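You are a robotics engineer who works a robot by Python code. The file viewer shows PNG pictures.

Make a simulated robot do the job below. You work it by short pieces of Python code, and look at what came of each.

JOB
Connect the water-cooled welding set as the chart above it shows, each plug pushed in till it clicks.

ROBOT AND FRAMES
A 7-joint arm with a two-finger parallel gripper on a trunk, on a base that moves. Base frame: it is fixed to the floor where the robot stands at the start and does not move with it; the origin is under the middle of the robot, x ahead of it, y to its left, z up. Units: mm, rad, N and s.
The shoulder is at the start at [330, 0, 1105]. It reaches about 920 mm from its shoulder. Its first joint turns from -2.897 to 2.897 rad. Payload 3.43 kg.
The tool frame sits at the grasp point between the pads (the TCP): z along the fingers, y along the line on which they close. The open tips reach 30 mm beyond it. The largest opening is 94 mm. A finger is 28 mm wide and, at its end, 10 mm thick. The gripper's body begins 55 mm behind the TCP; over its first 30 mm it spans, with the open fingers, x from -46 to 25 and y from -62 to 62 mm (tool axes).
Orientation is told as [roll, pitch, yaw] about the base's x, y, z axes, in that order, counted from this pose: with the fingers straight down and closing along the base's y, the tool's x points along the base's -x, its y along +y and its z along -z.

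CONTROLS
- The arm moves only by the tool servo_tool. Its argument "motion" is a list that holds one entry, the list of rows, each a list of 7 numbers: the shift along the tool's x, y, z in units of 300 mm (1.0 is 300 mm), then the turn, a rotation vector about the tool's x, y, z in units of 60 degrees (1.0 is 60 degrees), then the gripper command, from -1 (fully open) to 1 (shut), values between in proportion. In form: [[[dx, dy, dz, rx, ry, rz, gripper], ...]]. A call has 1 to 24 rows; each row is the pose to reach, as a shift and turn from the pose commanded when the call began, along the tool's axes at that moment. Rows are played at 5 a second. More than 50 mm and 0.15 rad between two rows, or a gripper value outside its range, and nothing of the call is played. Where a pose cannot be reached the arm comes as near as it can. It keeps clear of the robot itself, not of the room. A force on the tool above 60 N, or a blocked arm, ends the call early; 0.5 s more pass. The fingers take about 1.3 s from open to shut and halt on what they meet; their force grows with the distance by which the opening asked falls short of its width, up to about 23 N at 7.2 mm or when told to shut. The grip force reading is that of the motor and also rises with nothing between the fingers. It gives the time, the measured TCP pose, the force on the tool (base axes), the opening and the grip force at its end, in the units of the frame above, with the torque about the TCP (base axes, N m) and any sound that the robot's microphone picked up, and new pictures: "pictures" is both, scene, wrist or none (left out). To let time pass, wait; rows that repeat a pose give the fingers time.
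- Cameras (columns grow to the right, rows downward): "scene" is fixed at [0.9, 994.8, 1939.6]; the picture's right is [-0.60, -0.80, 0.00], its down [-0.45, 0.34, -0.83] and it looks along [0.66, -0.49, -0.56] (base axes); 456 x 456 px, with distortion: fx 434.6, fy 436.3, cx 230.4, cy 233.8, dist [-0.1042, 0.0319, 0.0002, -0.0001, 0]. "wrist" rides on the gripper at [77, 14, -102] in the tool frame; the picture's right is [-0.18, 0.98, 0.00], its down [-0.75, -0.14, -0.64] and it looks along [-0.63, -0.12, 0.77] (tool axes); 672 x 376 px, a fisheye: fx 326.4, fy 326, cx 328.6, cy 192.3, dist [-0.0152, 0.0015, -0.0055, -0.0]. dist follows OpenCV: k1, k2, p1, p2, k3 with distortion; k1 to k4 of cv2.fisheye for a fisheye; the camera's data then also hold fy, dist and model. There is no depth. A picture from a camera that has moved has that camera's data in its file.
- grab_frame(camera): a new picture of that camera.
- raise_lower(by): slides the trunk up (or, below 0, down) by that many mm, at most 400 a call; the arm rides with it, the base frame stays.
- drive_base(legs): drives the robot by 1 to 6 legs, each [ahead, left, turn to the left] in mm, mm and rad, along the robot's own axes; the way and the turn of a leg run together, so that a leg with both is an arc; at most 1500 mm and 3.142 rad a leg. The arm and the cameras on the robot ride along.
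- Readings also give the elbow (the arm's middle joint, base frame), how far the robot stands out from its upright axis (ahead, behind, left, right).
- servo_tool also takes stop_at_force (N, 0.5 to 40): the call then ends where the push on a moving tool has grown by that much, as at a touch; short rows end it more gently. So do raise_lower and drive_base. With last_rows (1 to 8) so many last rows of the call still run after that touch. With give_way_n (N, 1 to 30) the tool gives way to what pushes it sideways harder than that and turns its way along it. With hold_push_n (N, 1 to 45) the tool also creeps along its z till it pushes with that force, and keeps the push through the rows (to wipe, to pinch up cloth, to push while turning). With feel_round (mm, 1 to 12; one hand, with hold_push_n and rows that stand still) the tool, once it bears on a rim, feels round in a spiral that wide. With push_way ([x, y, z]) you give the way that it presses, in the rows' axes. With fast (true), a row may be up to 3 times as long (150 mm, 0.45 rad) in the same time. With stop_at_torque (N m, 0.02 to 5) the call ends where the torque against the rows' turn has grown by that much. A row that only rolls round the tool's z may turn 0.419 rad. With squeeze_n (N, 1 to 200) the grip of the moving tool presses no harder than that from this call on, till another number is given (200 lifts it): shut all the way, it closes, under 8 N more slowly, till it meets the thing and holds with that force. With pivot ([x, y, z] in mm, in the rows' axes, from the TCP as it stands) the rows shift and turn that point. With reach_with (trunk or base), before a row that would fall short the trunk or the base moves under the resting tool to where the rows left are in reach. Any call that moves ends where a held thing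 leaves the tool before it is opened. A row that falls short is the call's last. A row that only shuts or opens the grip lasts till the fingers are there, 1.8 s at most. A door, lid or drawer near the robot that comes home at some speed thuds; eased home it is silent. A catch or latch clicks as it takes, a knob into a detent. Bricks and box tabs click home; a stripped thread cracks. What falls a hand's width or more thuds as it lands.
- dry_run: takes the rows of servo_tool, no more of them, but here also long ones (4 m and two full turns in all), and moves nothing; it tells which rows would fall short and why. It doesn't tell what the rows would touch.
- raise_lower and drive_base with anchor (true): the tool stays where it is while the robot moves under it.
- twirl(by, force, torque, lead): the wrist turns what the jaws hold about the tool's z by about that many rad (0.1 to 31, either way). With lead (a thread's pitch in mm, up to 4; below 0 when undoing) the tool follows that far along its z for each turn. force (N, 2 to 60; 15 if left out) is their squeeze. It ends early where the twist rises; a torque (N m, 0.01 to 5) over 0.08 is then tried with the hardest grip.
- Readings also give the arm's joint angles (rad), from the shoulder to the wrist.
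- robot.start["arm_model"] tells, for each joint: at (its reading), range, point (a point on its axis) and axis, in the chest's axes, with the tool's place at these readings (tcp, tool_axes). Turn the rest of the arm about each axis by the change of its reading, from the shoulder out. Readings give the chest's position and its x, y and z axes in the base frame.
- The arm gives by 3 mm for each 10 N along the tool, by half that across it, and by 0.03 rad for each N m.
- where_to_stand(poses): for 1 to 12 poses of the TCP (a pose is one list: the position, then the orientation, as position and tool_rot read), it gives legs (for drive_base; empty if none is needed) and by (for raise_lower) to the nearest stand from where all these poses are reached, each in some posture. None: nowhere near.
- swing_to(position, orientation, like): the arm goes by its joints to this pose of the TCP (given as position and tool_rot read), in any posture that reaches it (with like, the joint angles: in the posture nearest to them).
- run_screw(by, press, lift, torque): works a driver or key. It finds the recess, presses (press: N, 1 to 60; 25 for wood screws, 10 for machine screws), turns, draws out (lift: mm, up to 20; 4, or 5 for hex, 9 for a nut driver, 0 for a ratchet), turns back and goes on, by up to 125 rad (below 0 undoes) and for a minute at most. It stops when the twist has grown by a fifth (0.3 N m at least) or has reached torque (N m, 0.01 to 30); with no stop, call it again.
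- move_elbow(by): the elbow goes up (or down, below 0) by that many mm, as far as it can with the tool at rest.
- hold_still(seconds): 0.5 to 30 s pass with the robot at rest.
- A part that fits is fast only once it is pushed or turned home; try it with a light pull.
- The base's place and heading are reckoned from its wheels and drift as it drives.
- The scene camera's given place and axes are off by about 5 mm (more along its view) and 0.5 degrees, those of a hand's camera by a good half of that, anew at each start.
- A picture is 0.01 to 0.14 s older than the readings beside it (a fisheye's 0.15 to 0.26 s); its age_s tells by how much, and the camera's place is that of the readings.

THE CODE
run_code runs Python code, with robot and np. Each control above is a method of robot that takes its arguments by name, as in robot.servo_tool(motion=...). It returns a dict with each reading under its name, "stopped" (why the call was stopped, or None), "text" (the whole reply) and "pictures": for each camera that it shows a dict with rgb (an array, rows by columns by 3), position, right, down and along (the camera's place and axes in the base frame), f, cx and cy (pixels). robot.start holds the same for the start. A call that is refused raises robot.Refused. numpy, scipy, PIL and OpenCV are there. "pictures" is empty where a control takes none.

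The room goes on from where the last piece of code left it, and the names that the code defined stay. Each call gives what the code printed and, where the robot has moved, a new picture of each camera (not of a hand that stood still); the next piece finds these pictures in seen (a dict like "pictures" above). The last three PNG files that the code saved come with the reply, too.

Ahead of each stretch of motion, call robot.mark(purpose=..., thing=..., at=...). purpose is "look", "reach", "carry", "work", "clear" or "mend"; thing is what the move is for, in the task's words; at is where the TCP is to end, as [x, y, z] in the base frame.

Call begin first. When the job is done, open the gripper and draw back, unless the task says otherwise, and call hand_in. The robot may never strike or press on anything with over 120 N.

Request:
begin()

```text
The code runs in /workdir/runs/start0.
time_s: 0.0
position: [359.0, 412.3, 1033.9]
tool_rot: [0.0, 0.001, -0.001]
contact_force: [-0.9, 0.2, -0.2]
ft_torque: [0.0, -0.01, 0.0]
grip_width: 94.1
finger_force: 0.0
joint angles: [-2.367, 1.506, 1.133, 1.834, -1.623, -2.011, 0.534]
elbow: [90.9, 281.7, 1095.4]
trunk travel left (down, up): [-300.0, 310.0]
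robot x, y, heading: [-0.3, 0.6, -0.004]
stands out: [536.0, 450.0, 521.0, 290.0]
chest position: [330.7, -0.5, 1105.5]
chest axes: [[1.0, 0.0, 0.0], [0.0, 1.0, -0.0002], [0.0, 0.0002, 1.0]]
at 0 s; pictures: scene, wrist
```

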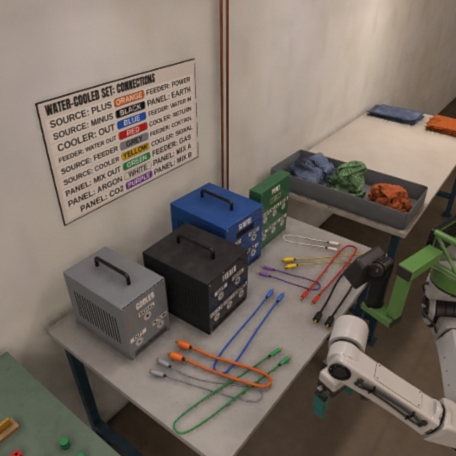

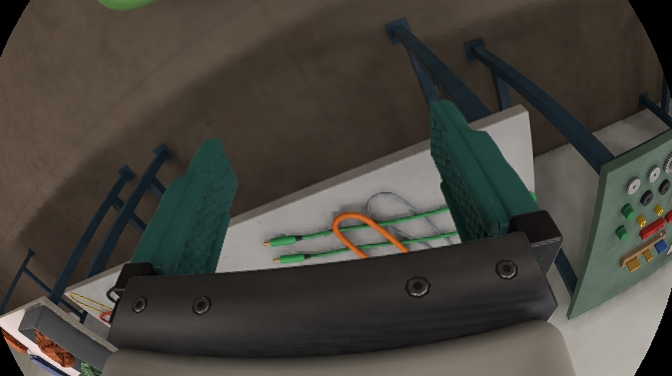

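```python
from PIL import Image
import cv2, json
print(robot.start.keys())
print(robot.start['arm_model'])
p=robot.start['pictures']
for k in p:
    print(k,{a:b for a,b in p[k].items() if a!='rgb'})
s=p['scene']['rgb']
def up(img,box,sc,name):
    im=Image.fromarray(img).crop(box); im=im.resize((int(im.width*sc),int(im.height*sc)),Image.LANCZOS); im.save(name)
up(s,(25,50,215,235),5,'chart.png')
up(s,(50,160,300,370),5,'boxes.png')
up(s,(130,220,380,450),5,'leads.png')
```

```text
dict_keys(['stopped', 'text', 'time_s', 'position', 'tool_rot', 'contact_force', 'ft_torque', 'grip_width', 'finger_force', 'joint angles', 'elbow', 'trunk travel left (down, up)', 'robot x, y, heading', 'stands out', 'chest position', 'chest axes', 'pictures', 'arm_model'])
{'at': [-2.36597, 1.50639, 1.13307, 1.83347, -1.62351, -2.0101, 0.53494], 'range': [[-2.86234, 2.86234], [-1.15192, 2.16421], [-2.56563, 2.56563], [0.03491, 2.56563], [-2.86234, 2.86234], [-2.00713, 2.00713], [-3.00197, 3.00197]], 'point': [[-0.1, -0.2, 100.2], [0.0, -0.2, 0.2], [-79.3, 77.6, -6.9], [-241.3, 284.0, -7.7], [-179.2, 364.4, 38.8], [28.0, 412.0, 134.0], [28.0, 412.0, 64.0]], 'axis': [[0.0, 0.0002, -1.0], [0.7002, 0.714, 0.0001], [-0.7125, 0.6987, -0.0642], [0.3384, 0.262, -0.9038], [0.7786, 0.4613, 0.4253], [0.5098, -0.8603, -0.0001], [0.0, 0.0001, -1.0]], 'slides': [False, False, False, False, False, False, False], 'tcp': [28.0, 412.1, -71.0], 'tool_axes': [[-1.0, 0.0, 0.0], [0.0, 1.0, 0.0001], [0.0, 0.0001, -1.0]]}
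scene {'position': array([9.0000e-01, 9.9480e+02, 1.9396e+03]), 'right': array([-0.5971, -0.8022,  0.    ]), 'down': array([-0.452 ,  0.3365, -0.8261]), 'along': array([ 0.6627, -0.4933, -0.5635]), 'f': 434.6, 'cx': 230.4, 'cy': 233.8, 'fy': 436.3, 'dist': array([-1.042e-01,  3.190e-02,  2.000e-04, -1.000e-04,  0.000e+00]), 'model': 'radial', 'age_s': 0.107}
wrist {'position': array([ 280.7,  426.2, 1135.6]), 'right': array([ 1.845e-01,  9.828e-01, -1.000e-04]), 'down': array([ 0.754 , -0.1414,  0.6416]), 'along': array([ 0.6306, -0.1184, -0.767 ]), 'f': 326.4, 'cx': 328.6, 'cy': 192.3, 'fy': 326.0, 'dist': array([-0.0152,  0.0015, -0.0055, -0.    ]), 'model': 'fisheye', 'age_s': 0.177}
at 0 s; pictures: chart.png, boxes.png, leads.png
```

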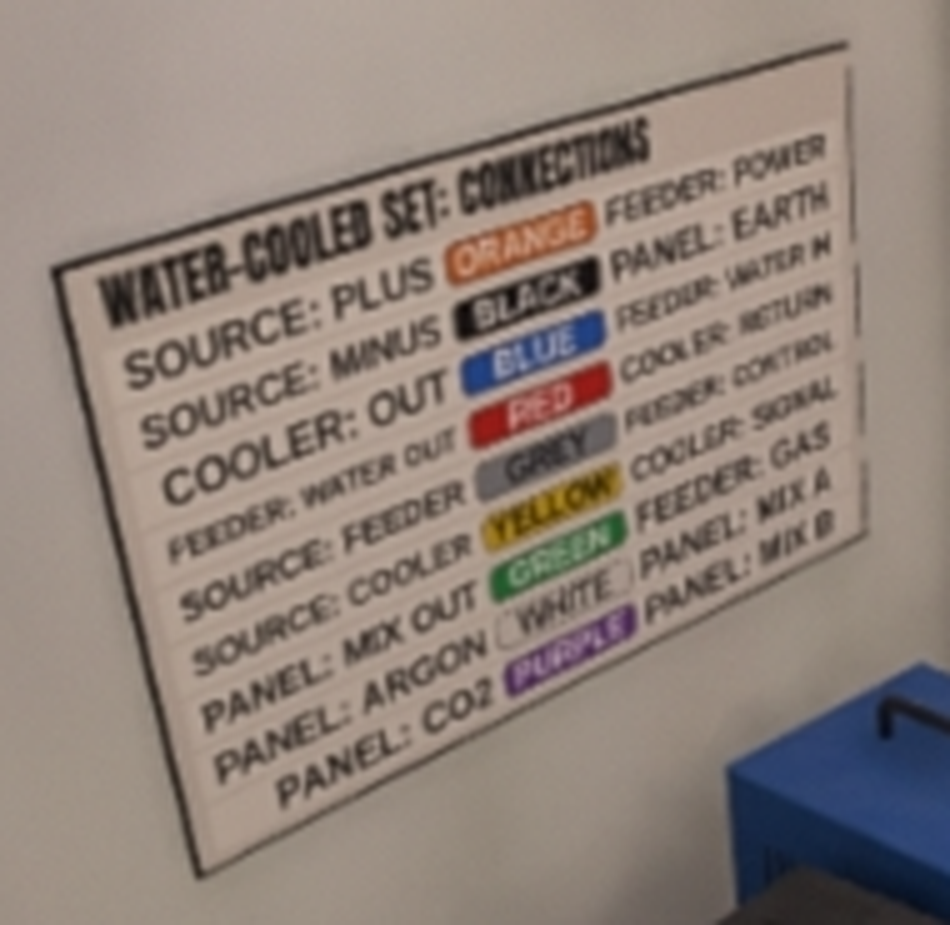

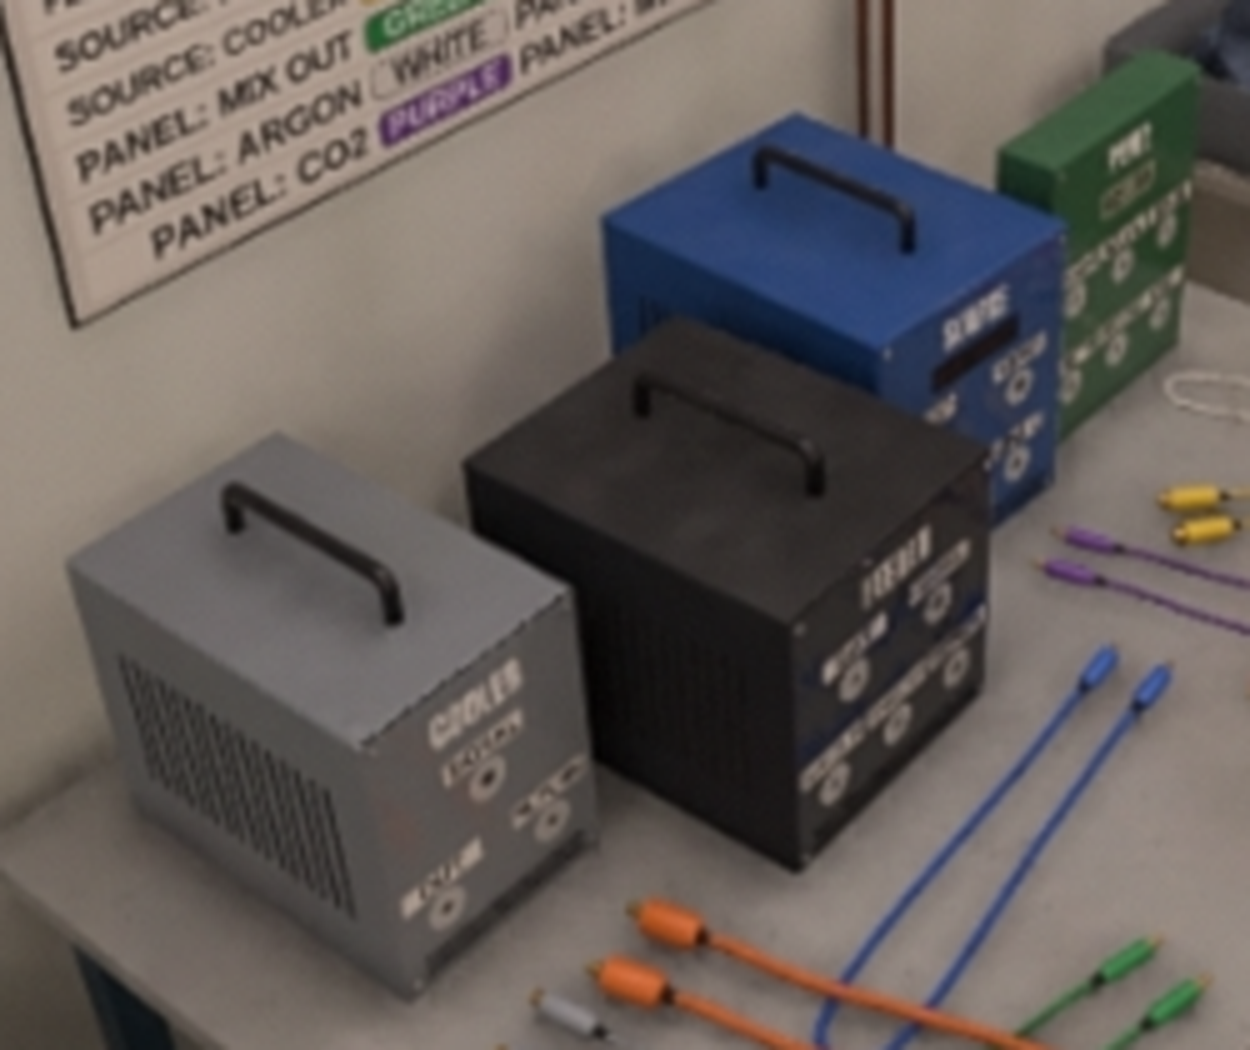

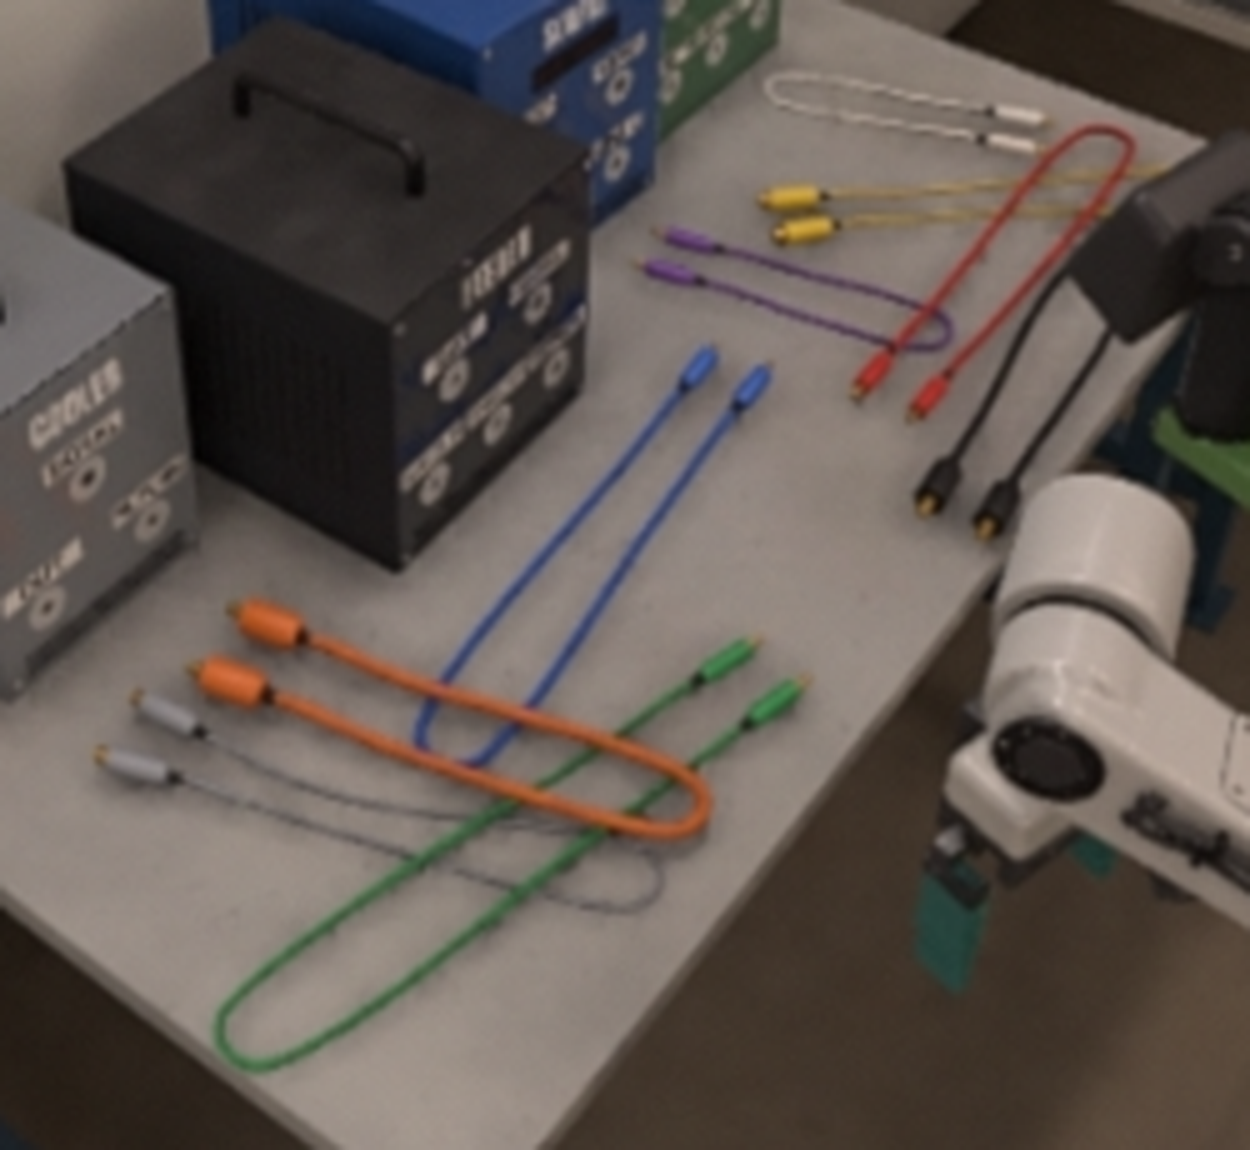

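```python
from scipy.spatial.transform import Rotation as Rot
from scipy.optimize import least_squares
np.set_printoptions(precision=2,suppress=True,linewidth=150)
def camR(c):
    R=np.array([c['right'],c['down'],c['along']],float).T
    U,S,Vt=np.linalg.svd(R); return U@Vt
def camK(c): return np.array([[c['f'],0,c['cx']],[0,c['fy'],c['cy']],[0,0,1.]])
def ray(c,uv):
    pt=np.array(uv,float).reshape(-1,1,2)
    if c['model']=='fisheye': n=cv2.fisheye.undistortPoints(pt,camK(c),np.array(c['dist'],float).reshape(4,1))
    else: n=cv2.undistortPoints(pt,camK(c),np.array(c['dist'],float))
    n=n.reshape(-1,2); d=np.c_[n,np.ones(len(n))]@camR(c).T
    d/=np.linalg.norm(d,axis=1)[:,None]
    return d[0] if np.ndim(uv)==1 else d
def proj(c,P):
    P=np.array(P,float); q=(P.reshape(-1,3)-c['position'])@camR(c)
    if c['model']=='fisheye':
        r=np.hypot(q[:,0],q[:,1]); th=np.arctan2(r,q[:,2]); k=c['dist']
        td=th*(1+k[0]*th**2+k[1]*th**4+k[2]*th**6+k[3]*th**8); s=td/np.maximum(r,1e-9)
        uv=np.c_[c['f']*q[:,0]*s+c['cx'],c['fy']*q[:,1]*s+c['cy']]
    else:
        x=q[:,0]/q[:,2];y=q[:,1]/q[:,2];k=c['dist'];r2=x*x+y*y
        f=1+k[0]*r2+k[1]*r2**2+k[4]*r2**3
        uv=np.c_[c['f']*(x*f+2*k[2]*x*y+k[3]*(r2+2*x*x))+c['cx'],c['fy']*(y*f+k[2]*(r2+2*y*y)+2*k[3]*x*y)+c['cy']]
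    return uv[0] if P.ndim==1 else uv
def onz(c,uv,z):
    d=ray(c,uv); o=np.array(c['position'],float)
    if d.ndim==1: return o+d*(z-o[2])/d[2]
    return o+d*((z-o[2])/d[:,2])[:,None]
def onplane(c,uv,p0,n):
    d=ray(c,uv); o=np.array(c['position'],float)
    if d.ndim==1: return o+d*((p0-o)@n)/(d@n)
    return o+d*(((p0-o)@n)/(d@n))[:,None]
def tri(obs):
    A=np.zeros((3,3));b=np.zeros(3)
    for c,uv in obs:
        d=ray(c,uv);M=np.eye(3)-np.outer(d,d);A+=M;b+=M@np.array(c['position'],float)
    X=np.linalg.solve(A,b)
    return X,[np.round(proj(c,X)-uv,1) for c,uv in obs]
S0=p['scene'];W0=p['wrist']
up(W0['rgb'],(220,90,560,290),4,'w0.png')
def sp(x,y): return (130+x/5-0.5,220+y/5-0.5)
print(tri([(S0,sp(772,703)),(W0,(284,240.5))]))
print(tri([(S0,sp(727,660)),(W0,(292,258.5))]))
```

```text
(array([657.67, 282.21, 782.24]), [array([ 0.2, -0.4]), array([ 0.6, -0.6])])
(array([701.28, 284.21, 786.06]), [array([ 0.2, -0.4]), array([ 0.5, -0.5])])
at 0 s; pictures: w0.png
```

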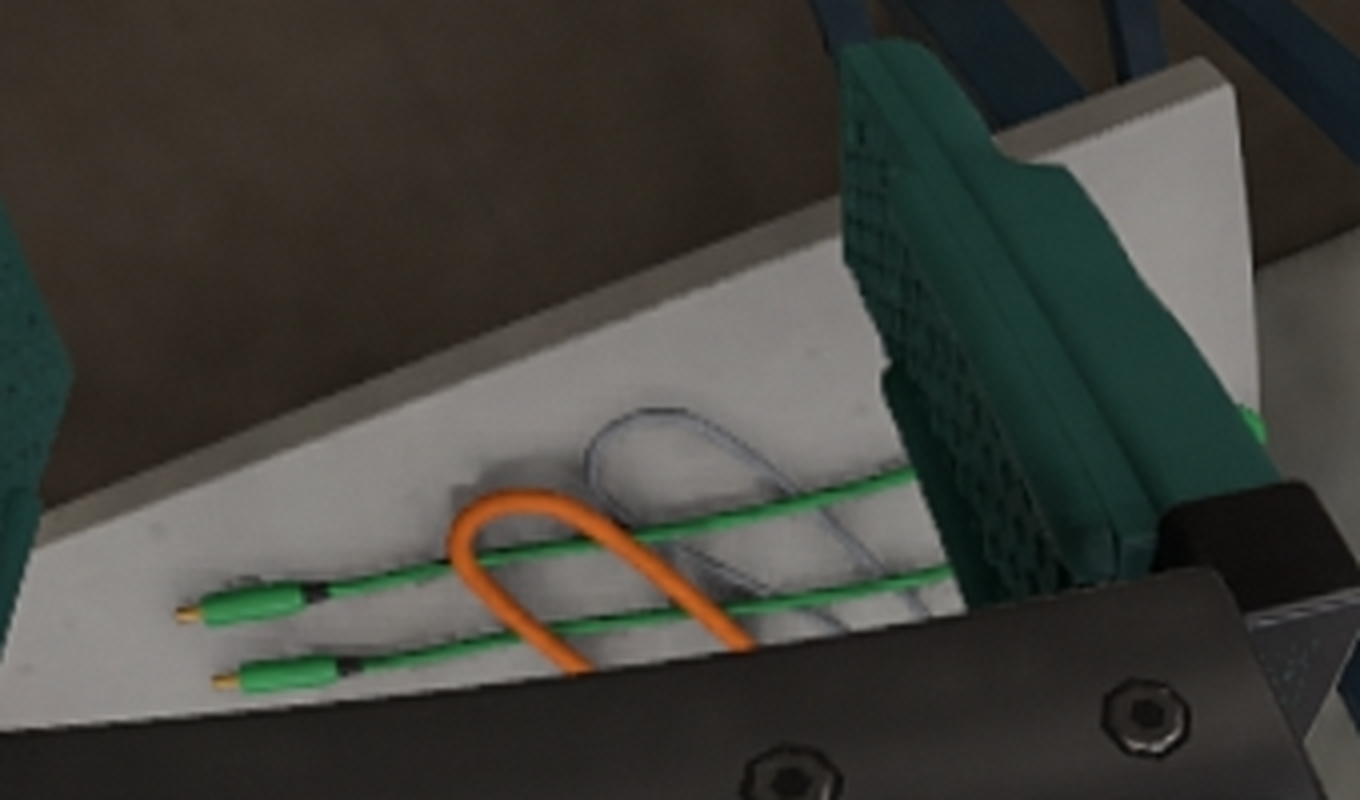

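```python
from PIL import ImageDraw
def ortho(c,o,u,v,ur,vr,sc,name=None,grid=50,interp=cv2.INTER_CUBIC):
    # picture of plane o+a*u+b*v ; a to the right, b downward
    o,u,v=[np.array(a,float) for a in (o,u,v)]
    a=np.arange(ur[0],ur[1],1/sc);b=np.arange(vr[0],vr[1],1/sc)
    A,B=np.meshgrid(a,b);P=o+A[...,None]*u+B[...,None]*v
    uv=proj(c,P.reshape(-1,3)).reshape(A.shape+(2,)).astype(np.float32)
    im=cv2.remap(c['rgb'],uv[...,0],uv[...,1],interp)
    im=Image.fromarray(im)
    if grid:
        d=ImageDraw.Draw(im,'RGBA')
        for x in np.arange(np.ceil(ur[0]/grid)*grid,ur[1],grid):
            d.line([((x-ur[0])*sc,0),((x-ur[0])*sc,im.height)],fill=(0,255,255,60));d.text(((x-ur[0])*sc+2,2),'%g'%x,fill=(255,255,0,255))
        for y in np.arange(np.ceil(vr[0]/grid)*grid,vr[1],grid):
            d.line([(0,(y-vr[0])*sc),(im.width,(y-vr[0])*sc)],fill=(0,255,255,60));d.text((2,(y-vr[0])*sc+2),'%g'%y,fill=(255,255,0,255))
    if name: im.save(name)
    return im
def topview(c,z,xr,yr,sc,name=None,grid=50):
    # right = -y, down = -x ; labels are -y and -x
    return ortho(c,[0,0,z],[0,-1,0],[-1,0,0],(-yr[1],-yr[0]),(-xr[1],-xr[0]),sc,name,grid)
fr=[robot.grab_frame(camera='scene') for i in range(8)]
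print(fr[0].keys())
S1=dict(fr[0]['pictures']['scene']);S1['rgb']=np.mean([f['pictures']['scene']['rgb'].astype(float) for f in fr],0).round().astype(np.uint8)
topview(S1,782,(450,1450),(-850,850),0.9,'top.png',100)
up(S1['rgb'],(120,160,300,350),6,'boxes.png')
```

```text
dict_keys(['stopped', 'text', 'taken', 'pictures'])
at 0 s; pictures: top.png, boxes.png
```

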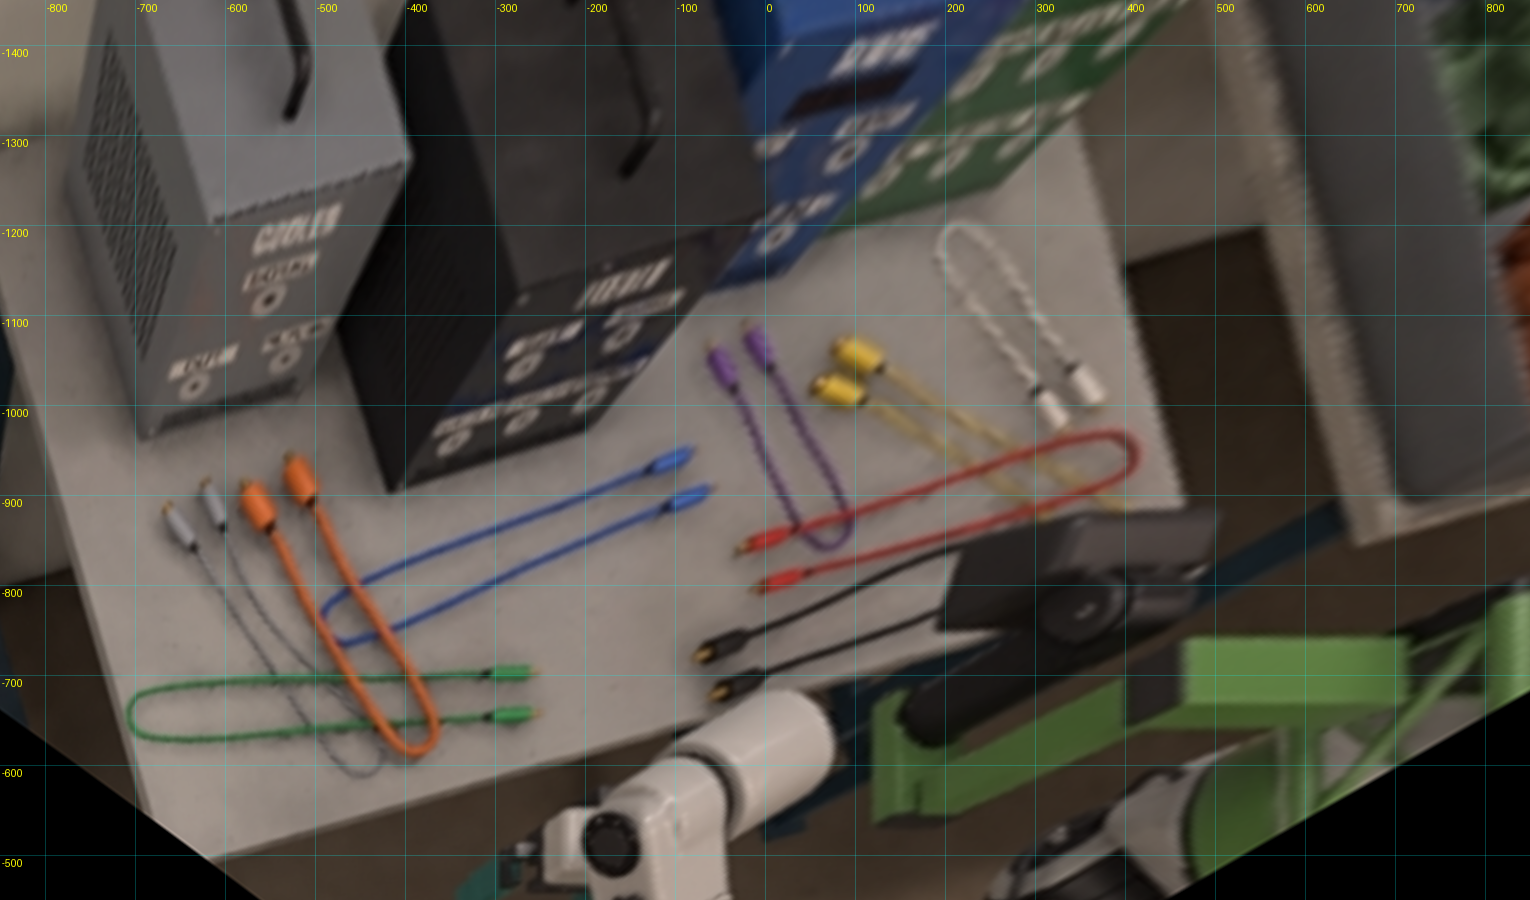

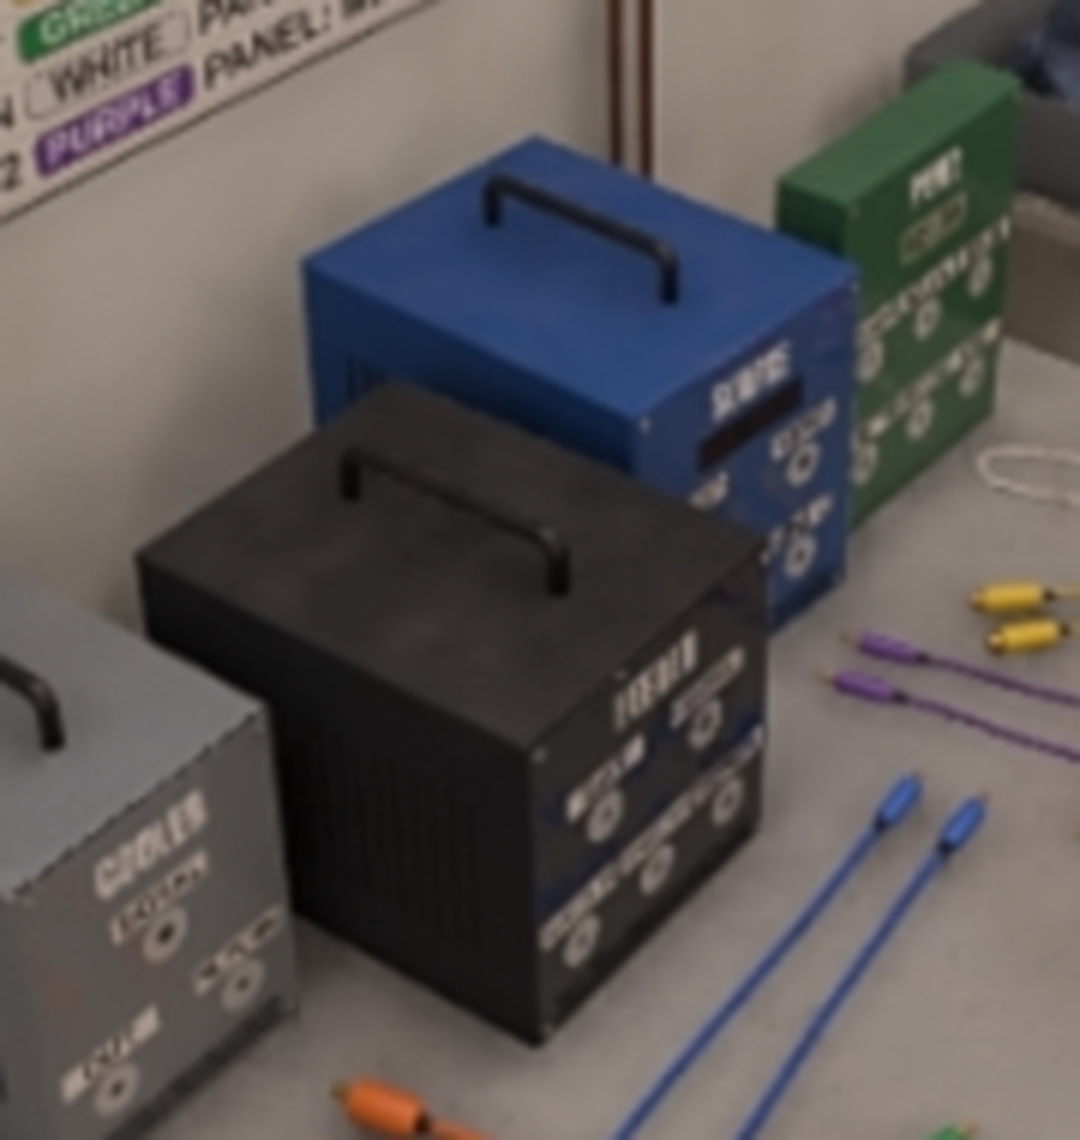

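```python
AM=robot.start['arm_model']
AT=np.array(AM['at']);RG=np.array(AM['range']);PT=np.array(AM['point']);AX=np.array(AM['axis']);AX/=np.linalg.norm(AX,axis=1)[:,None]
TCP0=np.array(AM['tcp']);TA0=np.array(AM['tool_axes']).T
def fk(q,allp=False):
    R=np.eye(3);t=np.zeros(3);pts=[];axs=[]
    for i in range(7):
        pts.append(R@PT[i]+t);axs.append(R@AX[i])
        Ri=Rot.from_rotvec(AX[i]*(q[i]-AT[i])).as_matrix()
        t=t+R@(PT[i]-Ri@PT[i]);R=R@Ri
    if allp: return R@TCP0+t,R@TA0,np.array(pts),np.array(axs)
    return R@TCP0+t,R@TA0
r0=robot.start
C=np.array(r0['chest position'])
P_,R_,pts,axs=fk(AT,True)
im=Image.fromarray(S1['rgb']).crop((290,200,456,456)).resize((166*5,256*5),Image.LANCZOS);d=ImageDraw.Draw(im)
for i,P in enumerate(list(pts+C)+[P_+C,np.array([0,0,1100]),np.array([330,0,700]),np.array([536,0,1200])]):
    uv=(proj(S1,P)+0.5-[290,200])*5;d.ellipse([uv[0]-4,uv[1]-4,uv[0]+4,uv[1]+4],fill='red');d.text((uv[0]+6,uv[1]),str(i),fill='yellow')
im.save('rob.png')
print(fk(np.zeros(7),True))
print(r0['text'])
import inspect
print([a for a in dir(robot) if not a.startswith('_')])
```

```text
(array([  -0.11,  -64.63, -904.84]), array([[-1., -0.,  0.],
       [-0.,  1.,  0.],
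       [-0.,  0., -1.]]), array([[  -0.1 ,   -0.2 ,  100.2 ],
       [  -0.19,   -0.24,    0.2 ],
       [  -0.14,   -0.23, -111.12],
       [  37.35,   -0.15, -370.81],
       [  -0.2 ,   -0.17, -476.04],
       [  -0.14,  -64.77, -699.84],
       [  -0.13,  -64.76, -769.84]]), array([[ 0.,  0., -1.],
       [-0., -1., -0.],
       [ 0.,  0., -1.],
       [ 0., -1., -0.],
       [ 0.,  0., -1.],
       [ 0., -1., -0.],
       [ 0.,  0., -1.]]))
time_s: 0.0
position: [359.0, 412.3, 1033.9]
tool_rot: [0.0, 0.001, -0.001]
contact_force: [-0.9, 0.2, -0.2]
ft_torque: [0.0, -0.01, 0.0]
grip_width: 94.1
finger_force: 0.0
joint angles: [-2.367, 1.506, 1.133, 1.834, -1.623, -2.011, 0.534]
elbow: [90.9, 281.7, 1095.4]
trunk travel left (down, up): [-300.0, 310.0]
robot x, y, heading: [-0.3, 0.6, -0.004]
stands out: [536.0, 450.0, 521.0, 290.0]
chest position: [330.7, -0.5, 1105.5]
chest axes: [[1.0, 0.0, 0.0], [0.0, 1.0, -0.0002], [0.0, 0.0002, 1.0]]
['Refused', 'start']
at 0 s; pictures: rob.png
```

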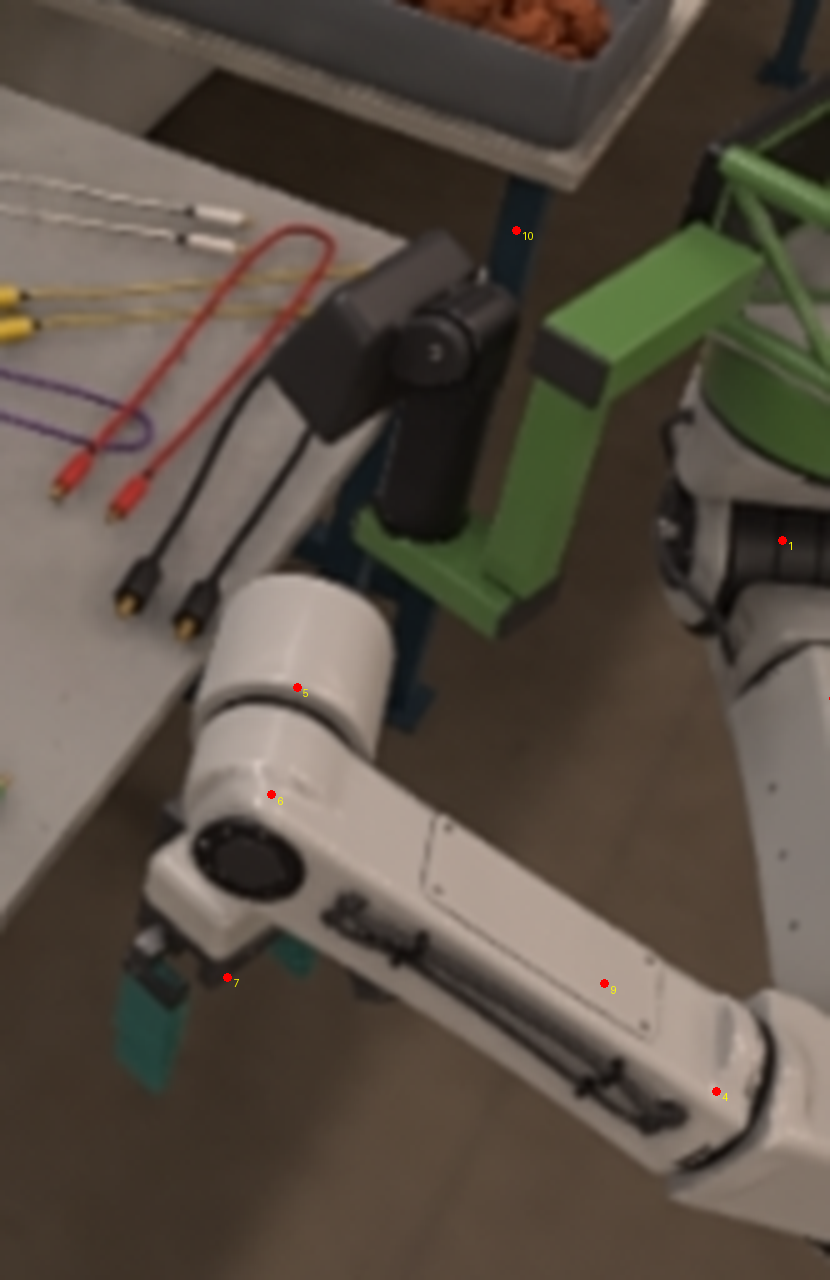

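```python
def b5(x,y): return (50+x/5-0.5,160+y/5-0.5)
def b6(x,y): return (120+x/6-0.5,160+y/6-0.5)
ZT=775.
# corners: (a depth 0/1, b right 0/1, c top 0/1)
obsB={'cooler':[((0,0,0),b5(413,1000)),((0,1,0),b5(600,845)),((0,0,1),b5(357,742)),((0,1,1),b5(572,587)),((1,0,1),b5(68,563)),((1,1,1),b5(277,430))],
'feeder':[((0,0,0),b6(537,1047)),((0,1,0),b6(760,826)),((0,0,1),b6(528,748)),((0,1,1),b6(770,540)),((1,0,1),b6(136,553)),((1,1,1),b6(398,380))],
'source':[((0,1,0),b6(843,580)),((0,0,1),b6(635,420)),((0,1,1),b6(860,270)),((1,0,1),b6(303,260)),((1,1,1),b6(537,135))],
'panel':[((0,1,0),b6(993,412)),((0,0,1),b6(848,205)),((0,1,1),b6(1020,82)),((1,0,1),b6(778,183)),((1,1,1),b6(962,60))]}
BOX={}
def boxpt(x,k):
    n=np.array([np.cos(x[2]),np.sin(x[2]),0]);r=np.array([np.sin(x[2]),-np.cos(x[2]),0])
    return np.array([x[0],x[1],ZT])+n*x[3]*k[0]+r*x[4]*k[1]+np.array([0,0,x[5]*k[2]])
for nm,ob in obsB.items():
    f=lambda x:np.concatenate([proj(S1,boxpt(x,k))-uv for k,uv in ob])
    s_=least_squares(f,[1000,200,0.26,300,200,250]);BOX[nm]=s_.x
    print(nm,s_.x,np.degrees(s_.x[2]),np.abs(s_.fun).max())
ims=[]
for nm,x in BOX.items():
    ims.append(ortho(S1,boxpt(x,(0,0,0)),[np.sin(x[2]),-np.cos(x[2]),0],[0,0,-1],(-10,260),(-290,10),1.5,None,50))
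W=Image.new('RGB',(sum(i.width for i in ims),ims[0].height));o=0
for i in ims: W.paste(i,(o,0));o+=i.width
W.save('fronts.png')
print(robot.dry_run(motion=[[[-0.5,0,0,0,0.5,0,-1]]]))
```

```text
cooler [964.47 690.87   0.3  293.8  185.24 240.45] 16.984799478785675 0.6906096726278292
feeder [908.94 413.65   0.3  298.11 236.35 233.13] 17.224070175543087 0.4345618089387244
source [1097.25  203.4     0.23  299.87  236.1   263.66] 13.09426446524589 0.4173986668960765
panel [1181.94  -38.08    0.29   54.31  238.78  295.98] 16.639539371909176 0.44290641188189284
{'stopped': None, 'text': 'every row is in reach', 'every row is in reach': '', 'pictures': {}}
at 0 s; pictures: scene, wrist, fronts.png
```

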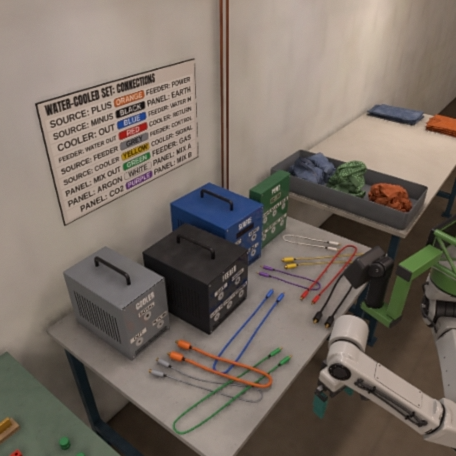

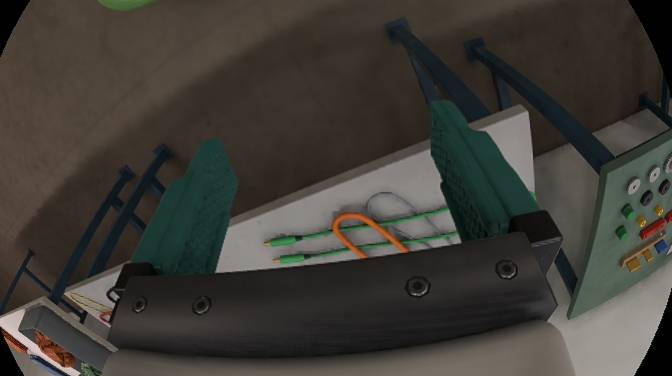

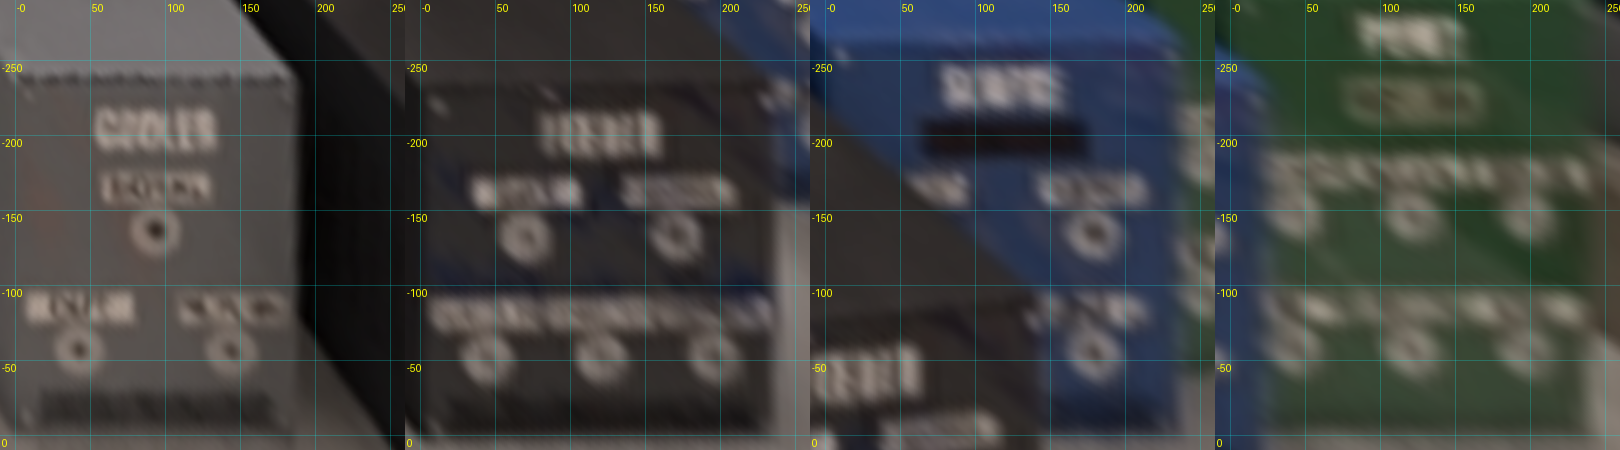

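```python
R0=np.diag([-1.,1,-1])
def toolR(rot): return Rot.from_euler('xyz',rot).as_matrix()@R0
def rotOf(R): return Rot.from_matrix(R@R0.T).as_euler('xyz')
Rt=toolR(r0['tool_rot']);Pt=np.array(r0['position'])
WT=dict(W0);WT['position']=Rt.T@(W0['position']-Pt)
for k in('right','down','along'):WT[k]=Rt.T@W0[k]
print({k:WT[k] for k in('position','right','down','along')})
a=ortho(WT,[0,47,0],[1,0,0],[0,0,1],(-40,40),(-60,50),7,None,10)
b=ortho(WT,[0,-47,0],[1,0,0],[0,0,1],(-40,40),(-60,50),7,None,10)
W=Image.new('RGB',(a.width*2,a.height));W.paste(a,(0,0));W.paste(b,(a.width,0));W=Image.fromarray((255*(np.array(W)/255.)**0.6).astype(np.uint8));W.save('fing.png')
up((255*(W0['rgb']/255.)**0.6).astype(np.uint8),(90,80,580,376),3,'w0.png')
```

```text
{'position': array([  78.42,   13.82, -101.62]), 'right': array([-0.18,  0.98, -0.  ]), 'down': array([-0.75, -0.14, -0.64]), 'along': array([-0.63, -0.12,  0.77])}
at 0 s; pictures: fing.png, w0.png
```

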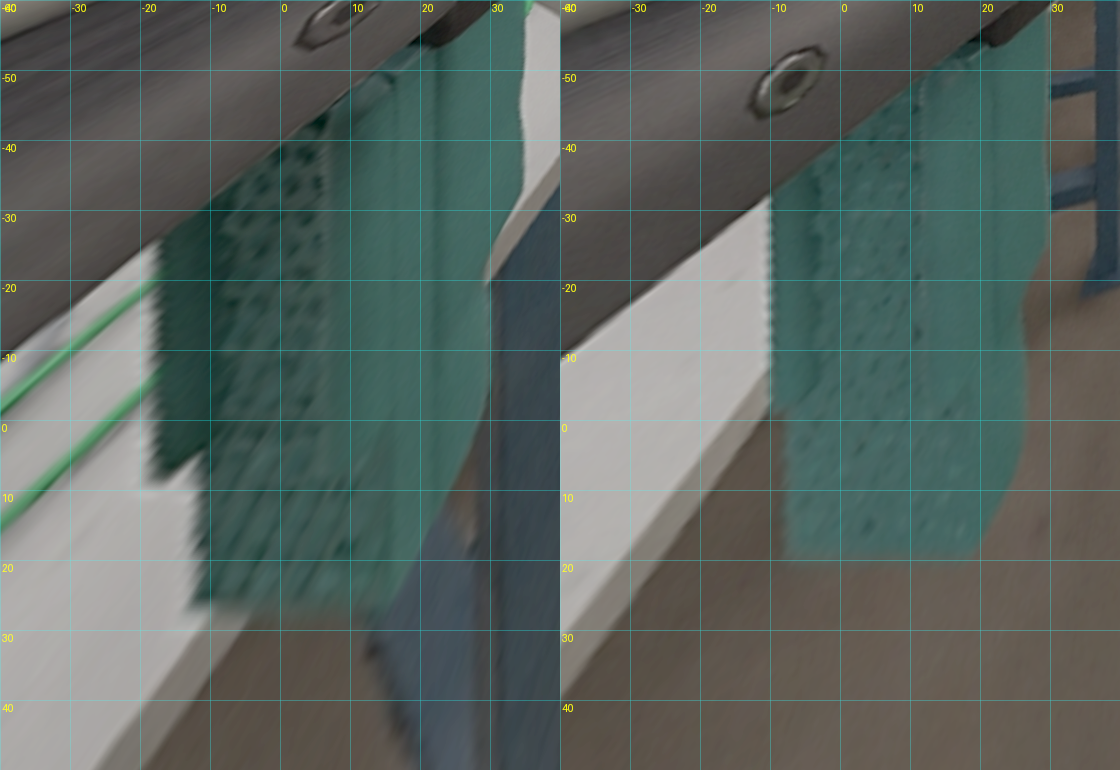

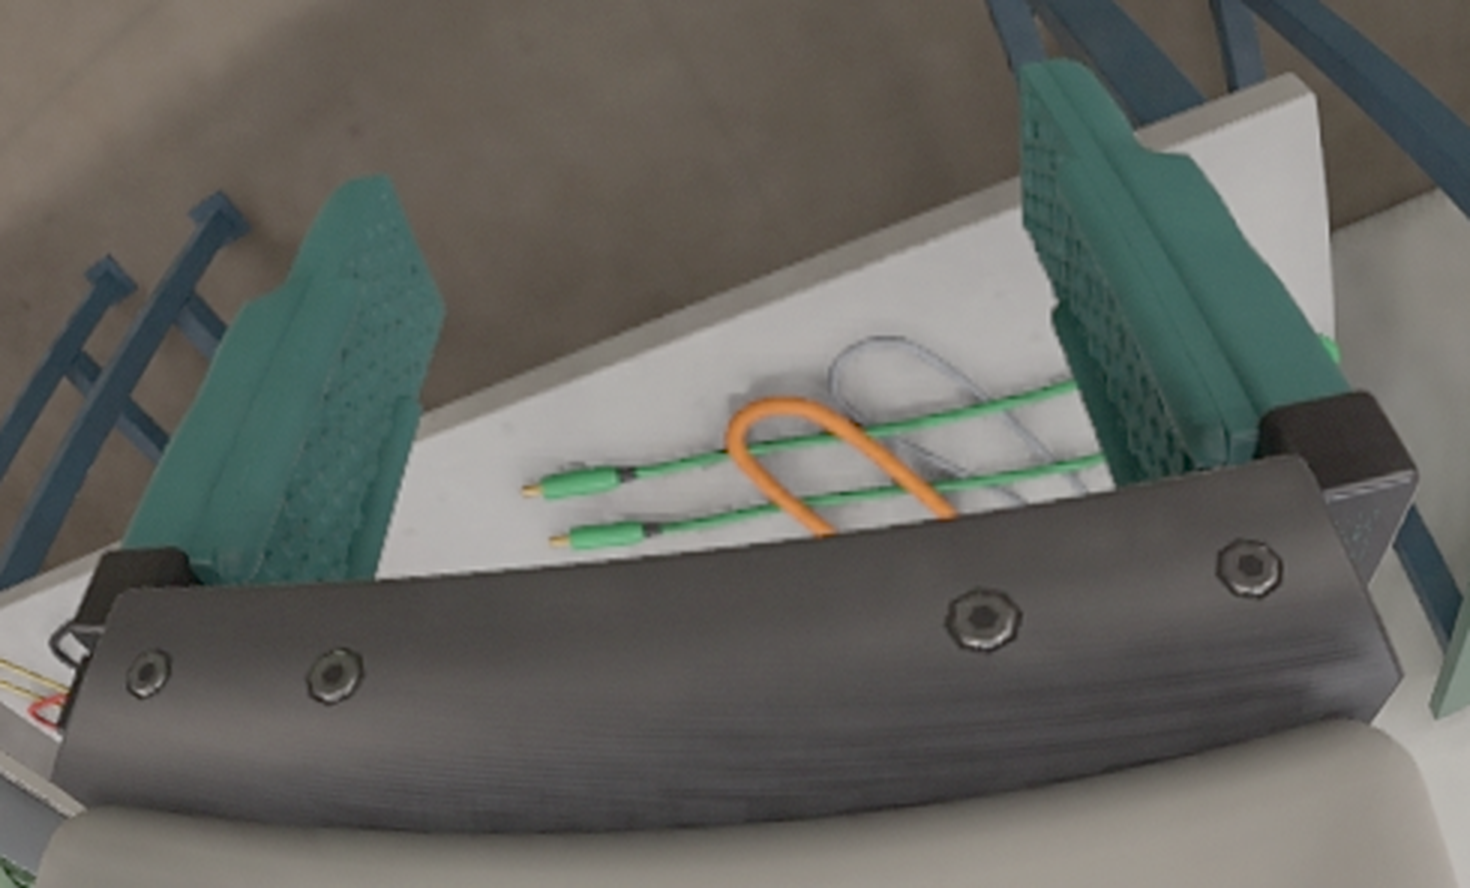

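```python
TH=np.radians(25)
def handR(h,th=None):
    th=TH if th is None else th
    return Rot.from_euler('z',h).as_matrix()@Rot.from_euler('y',-th).as_matrix()@R0
def hv(h): return np.array([np.cos(h),np.sin(h),0.])
def lv(h): return np.array([-np.sin(h),np.cos(h),0.])
EZ=np.array([0,0,1.])
def facept(nm,a,z):
    x=BOX[nm];return boxpt(x,(0,0,0))-lv(x[2])*a+EZ*z
SK0={'cooler':[(43,57),(143,57),(93,137)],'feeder':[(44,54),(120,54),(196,54),(70,133),(170,133)],'source':[(60,55),(179,55),(60,135),(179,135)],'panel':[(45,57),(120,57),(196,57),(45,146),(120,146),(196,146)]}
# plugs from the map: (tip x,y),(rear x,y)
PL0={'grey1':((892,667),(842,636)),'grey2':((917,622),(865,602)),'orange1':((915,578),(860,549)),'orange2':((945,527),(890,503)),
'blue1':((955,75),(928,128)),'blue2':((908,58),(886,110)),'green1':((702,252),(702,308)),'green2':((656,250),(654,308)),
'purple1':((1072,62),(1018,34)),'purple2':((1094,22),(1040,-6)),'yellow1':((1020,-50),(1005,-110)),'yellow2':((1065,-74),(1040,-130)),
'white1':((970,-334),(1018,-302)),'white2':((997,-375),(1042,-340)),'red1':((838,33),(860,-26)),'red2':((795,12),(813,-48)),'black1':((720,78),(745,18)),'black2':((678,62),(700,2))}
HT=0.265
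def uvT(P): return np.array([P[0]*np.cos(HT)+P[1]*np.sin(HT),-P[0]*np.sin(HT)+P[1]*np.cos(HT)])
posesS=[];posesP=[]
for nm,l in SK0.items():
    for a,z in l:
        P=facept(nm,a,z);R=handR(BOX[nm][2]);T=P-hv(BOX[nm][2])*28-R[:,2]*26
        posesS.append((nm,T,R));print(nm,P,uvT(P))
for nm,(t,r) in PL0.items():
    t=np.array(t,float);r=np.array(r,float);h=np.arctan2(*(t-r)[::-1]);c=np.r_[r+(t-r)*0.4,784];R=handR(h)
    posesP.append((nm,c-R[:,2]*26,R));print(nm,c,uvT(c),np.degrees(h).round())
def pl(p):return [float(a) for a in list(p[1])+list(rotOf(p[2]))]
print(robot.where_to_stand(poses=[pl(posesS[i]) for i in (0,2,3,5,6,8,14,17)])['text'])
print(robot.where_to_stand(poses=[pl(posesS[i]) for i in (0,2,3,5,6,8,14,17)]+[pl(posesP[i]) for i in (0,7,13,17)])['text'])
print(robot.where_to_stand(poses=[pl(posesS[i]) for i in (0,2,3,5,6,8,9)]+[pl(posesP[i]) for i in (0,3,5,7)])['text'])
print(robot.where_to_stand(poses=[pl(posesS[i]) for i in (8,9,12,14,17)]+[pl(posesP[i]) for i in (8,11,12,13,15,17)])['text'])
```

```text
cooler [977.03 649.74 832.  ] [1113.1   371.17]
cooler [1006.24  554.1   832.  ] [1116.24  271.22]
cooler [991.64 601.92 912.  ] [1114.67  321.19]
feeder [921.97 371.62 829.  ] [987.12 117.18]
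feeder [944.47 299.03 829.  ] [989.82  41.23]
feeder [966.98 226.44 829.  ] [992.53 -34.73]
feeder [929.67 346.79 908.  ] [988.04  91.19]
feeder [959.28 251.27 908.  ] [991.6   -8.74]
source [1110.85  144.96  830.  ] [1110.03 -151.04]
source [1137.81   29.05  830.  ] [1105.7  -269.97]
source [1110.85  144.96  910.  ] [1110.03 -151.04]
source [1137.81   29.05  910.  ] [1105.7  -269.97]
panel [1194.82  -81.2   832.  ] [1131.85 -391.3 ]
panel [1216.3  -153.06  832.  ] [1133.75 -466.28]
panel [1238.06 -225.88  832.  ] [1135.68 -542.25]
panel [1194.82  -81.2   921.  ] [1131.85 -391.3 ]
panel [1216.3  -153.06  921.  ] [1133.75 -466.28]
panel [1238.06 -225.88  921.  ] [1135.68 -542.25]
grey1 [862.  648.4 784. ] [1001.73  400.  ] 32.0
grey2 [885.8 610.  784. ] [1014.64  356.71] 21.0
orange1 [882.  560.6 784. ] [998.04 310.03] 28.0
orange2 [912.  512.6 784. ] [1014.42  255.85] 24.0
blue1 [938.8 106.8 784. ] [ 934.   -142.81] -63.0
blue2 [894.8  89.2 784. ] [ 886.93 -148.27] -67.0
green1 [702.  285.6 784. ] [752.3   91.77] -90.0
green2 [654.8 284.8 784. ] [706.53 103.36] -88.0
purple1 [1039.6   45.2  784. ] [1015.15 -228.66] 27.0
purple2 [1061.6    5.2  784. ] [1025.9  -273.02] 27.0
yellow1 [1011.  -86.  784.] [ 953.18 -347.79] 76.0
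yellow2 [1050.  -107.6  784. ] [ 985.17 -378.85] 66.0
white1 [ 998.8 -314.8  784. ] [ 881.49 -565.41] -146.0
white2 [1024. -354.  784.] [ 895.54 -609.84] -142.0
red1 [851.2  -2.4 784. ] [ 820.86 -225.25] 110.0
red2 [805.8 -24.  784. ] [ 771.39 -234.21] 107.0
black1 [735.  42. 784.] [ 720.34 -151.97] 113.0
black2 [691.2  26.  784. ] [ 673.88 -155.94] 110.0
legs: [[375.0, 75.0, 0.0]]
by: 100.0
legs: [[375.0, 75.0, 0.0]]
by: 100.0
legs: [[225.0, 150.0, 0.0]]
by: 0.0
legs: [[225.0, -150.0, 0.0]]
by: 0.0
at 0 s; pictures: scene, wrist
```

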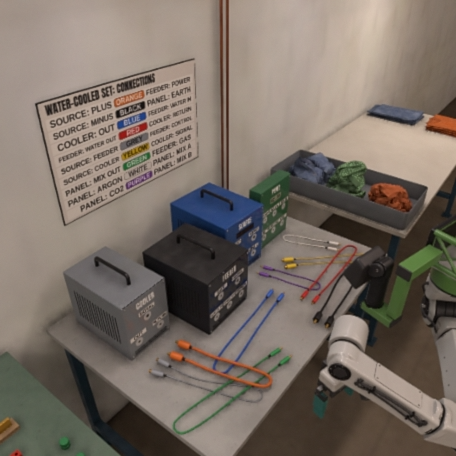

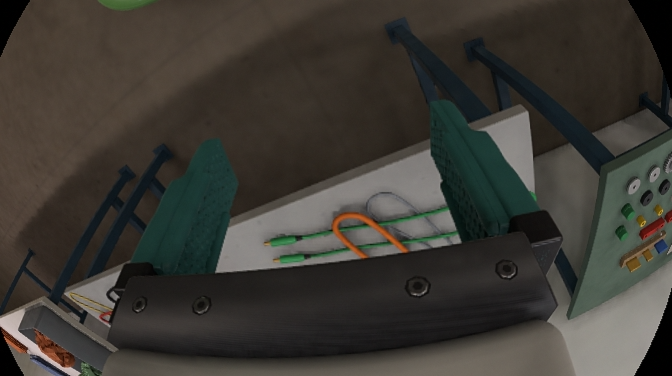

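```python
def fkJ(q):
    P,R,pts,axs=fk(q,True)
    J=np.zeros((6,7));J[:3]=np.cross(axs,P-pts).T/300;J[3:]=axs.T
    return P,R,J,pts
def ik(P,R,q0,it=40):
    q=q0.copy()
    for i in range(it):
        p_,R_,J,pts=fkJ(q);e=np.r_[(P-p_)/300,Rot.from_matrix(R@R_.T).as_rotvec()]
        if np.abs(e).max()<1e-3: return q,pts
        dq=J.T@np.linalg.solve(J@J.T+1e-3*np.eye(6),e);q=np.clip(q+dq*min(1,0.4/np.abs(dq).max()),RG[:,0],RG[:,1])
    return None,None
def chestOf(u,v,dz,hd=HT):
    o=hv(HT)*u+lv(HT)*v;Rc=Rot.from_euler('z',hd).as_matrix()
    return o+Rc@np.array([331,0,1105.5+dz]),Rc
rng=np.random.default_rng(0)
def sols(P,R,C,Rc,n=12):
    out=[]
    for k in range(n):
        q0=np.array([rng.uniform(-2.6,0.5),rng.uniform(0.2,1.5),rng.uniform(-0.3,1.6),rng.uniform(0.8,2.2),rng.uniform(-2,0.5),rng.uniform(-1.8,-0.8),rng.uniform(-2,2)])
        q,pts=ik(Rc.T@(P-C),Rc.T@R,q0)
        if q is not None: out.append((np.min(np.minimum(q-RG[:,0],RG[:,1]-q)),q,pts[3]))
    out.sort(key=lambda a:-a[0]);return out
import time;t0=time.time()
C,Rc=chestOf(300,-70,170)
for p_ in [posesS[i] for i in (0,2,3,5,6,8,12,14,17)]+posesP[::2]+[posesP[-1],posesP[13]]:
    o=sols(p_[1],p_[2],C,Rc,10)
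    print(p_[0],len(o),*(('%.2f'%o[0][0],o[0][1],o[0][2]) if o else ()))
print(time.time()-t0)
```

```text
cooler 10 1.02 [-1.53  1.09  1.52  1.06 -1.33 -0.99  0.48] [  51.61  327.88 -169.24]
cooler 9 0.69 [-1.55  1.46  1.88  1.37 -1.59 -0.82  0.16] [ 44.8  366.21 -52.11]
feeder 10 0.47 [-1.73  1.31  2.07  2.09 -0.81 -0.93 -0.66] [ -24.71  354.48 -112.09]
feeder 9 0.28 [-1.5   1.05  2.04  2.28 -0.52 -1.34 -0.97] [  56.15  309.41 -199.79]
feeder 7 0.29 [-1.86  1.08  1.78  2.27 -0.87 -1.34 -0.47] [ -55.86  321.1  -180.55]
source 10 0.46 [-1.05  0.66  1.57  1.97 -0.41 -1.55 -0.7 ] [ 145.74  179.57 -292.11]
panel 10 0.53 [-1.73 -0.55  2.    1.71  0.59 -1.48 -0.15] [  67.16 -197.88 -308.81]
panel 9 0.59 [ 0.41  1.    1.06  0.92 -0.41 -1.42 -1.23] [ 282.46 -159.2  -183.86]
panel 8 0.64 [ 0.34  1.39  1.63  1.   -1.01 -1.36 -1.46] [ 331.29 -157.18  -67.12]
grey1 10 0.99 [-1.74  1.    1.58  1.17 -1.16 -0.93  0.27] [ -16.48  314.08 -199.75]
orange1 8 0.73 [-1.87  0.6   1.29  1.52 -0.73 -1.28  0.36] [ -30.05  219.84 -299.33]
blue1 8 0.47 [-1.35  1.    2.1   1.98 -1.08 -1.02  0.6 ] [  97.44  288.44 -214.71]
green1 7 0.44 [-2.31  0.99  2.09  1.94 -1.23 -1.56  2.01] [-177.63  242.87 -219.84]
purple1 10 0.45 [-1.13 -0.57  1.07  2.12  0.49 -1.35  0.04] [ -49.7  -181.93 -321.67]
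yellow1 2 0.20 [ 0.02  1.01  1.7   1.49 -0.81 -1.81 -2.64] [ 311.22  -43.05 -200.41]
white1 5 0.64 [ 0.4   0.93  1.3   0.86 -1.36 -1.37  1.67] [ 266.36 -150.62 -212.81]
red1 4 0.25 [-0.81 -0.73  1.03  2.25  1.07 -1.76 -1.52] [-139.17 -191.1  -288.44]
black1 0
black2 4 0.05 [-0.07 -0.86  0.51  2.51  0.81 -1.83 -1.8 ] [-257.83  -36.5  -266.93]
white2 6 0.57 [ 0.63  0.9   0.81  0.6  -1.05 -1.43  1.76] [ 230.8  -203.36 -210.54]
3.3289690017700195
at 0 s; pictures: none, as the robot has not moved
```

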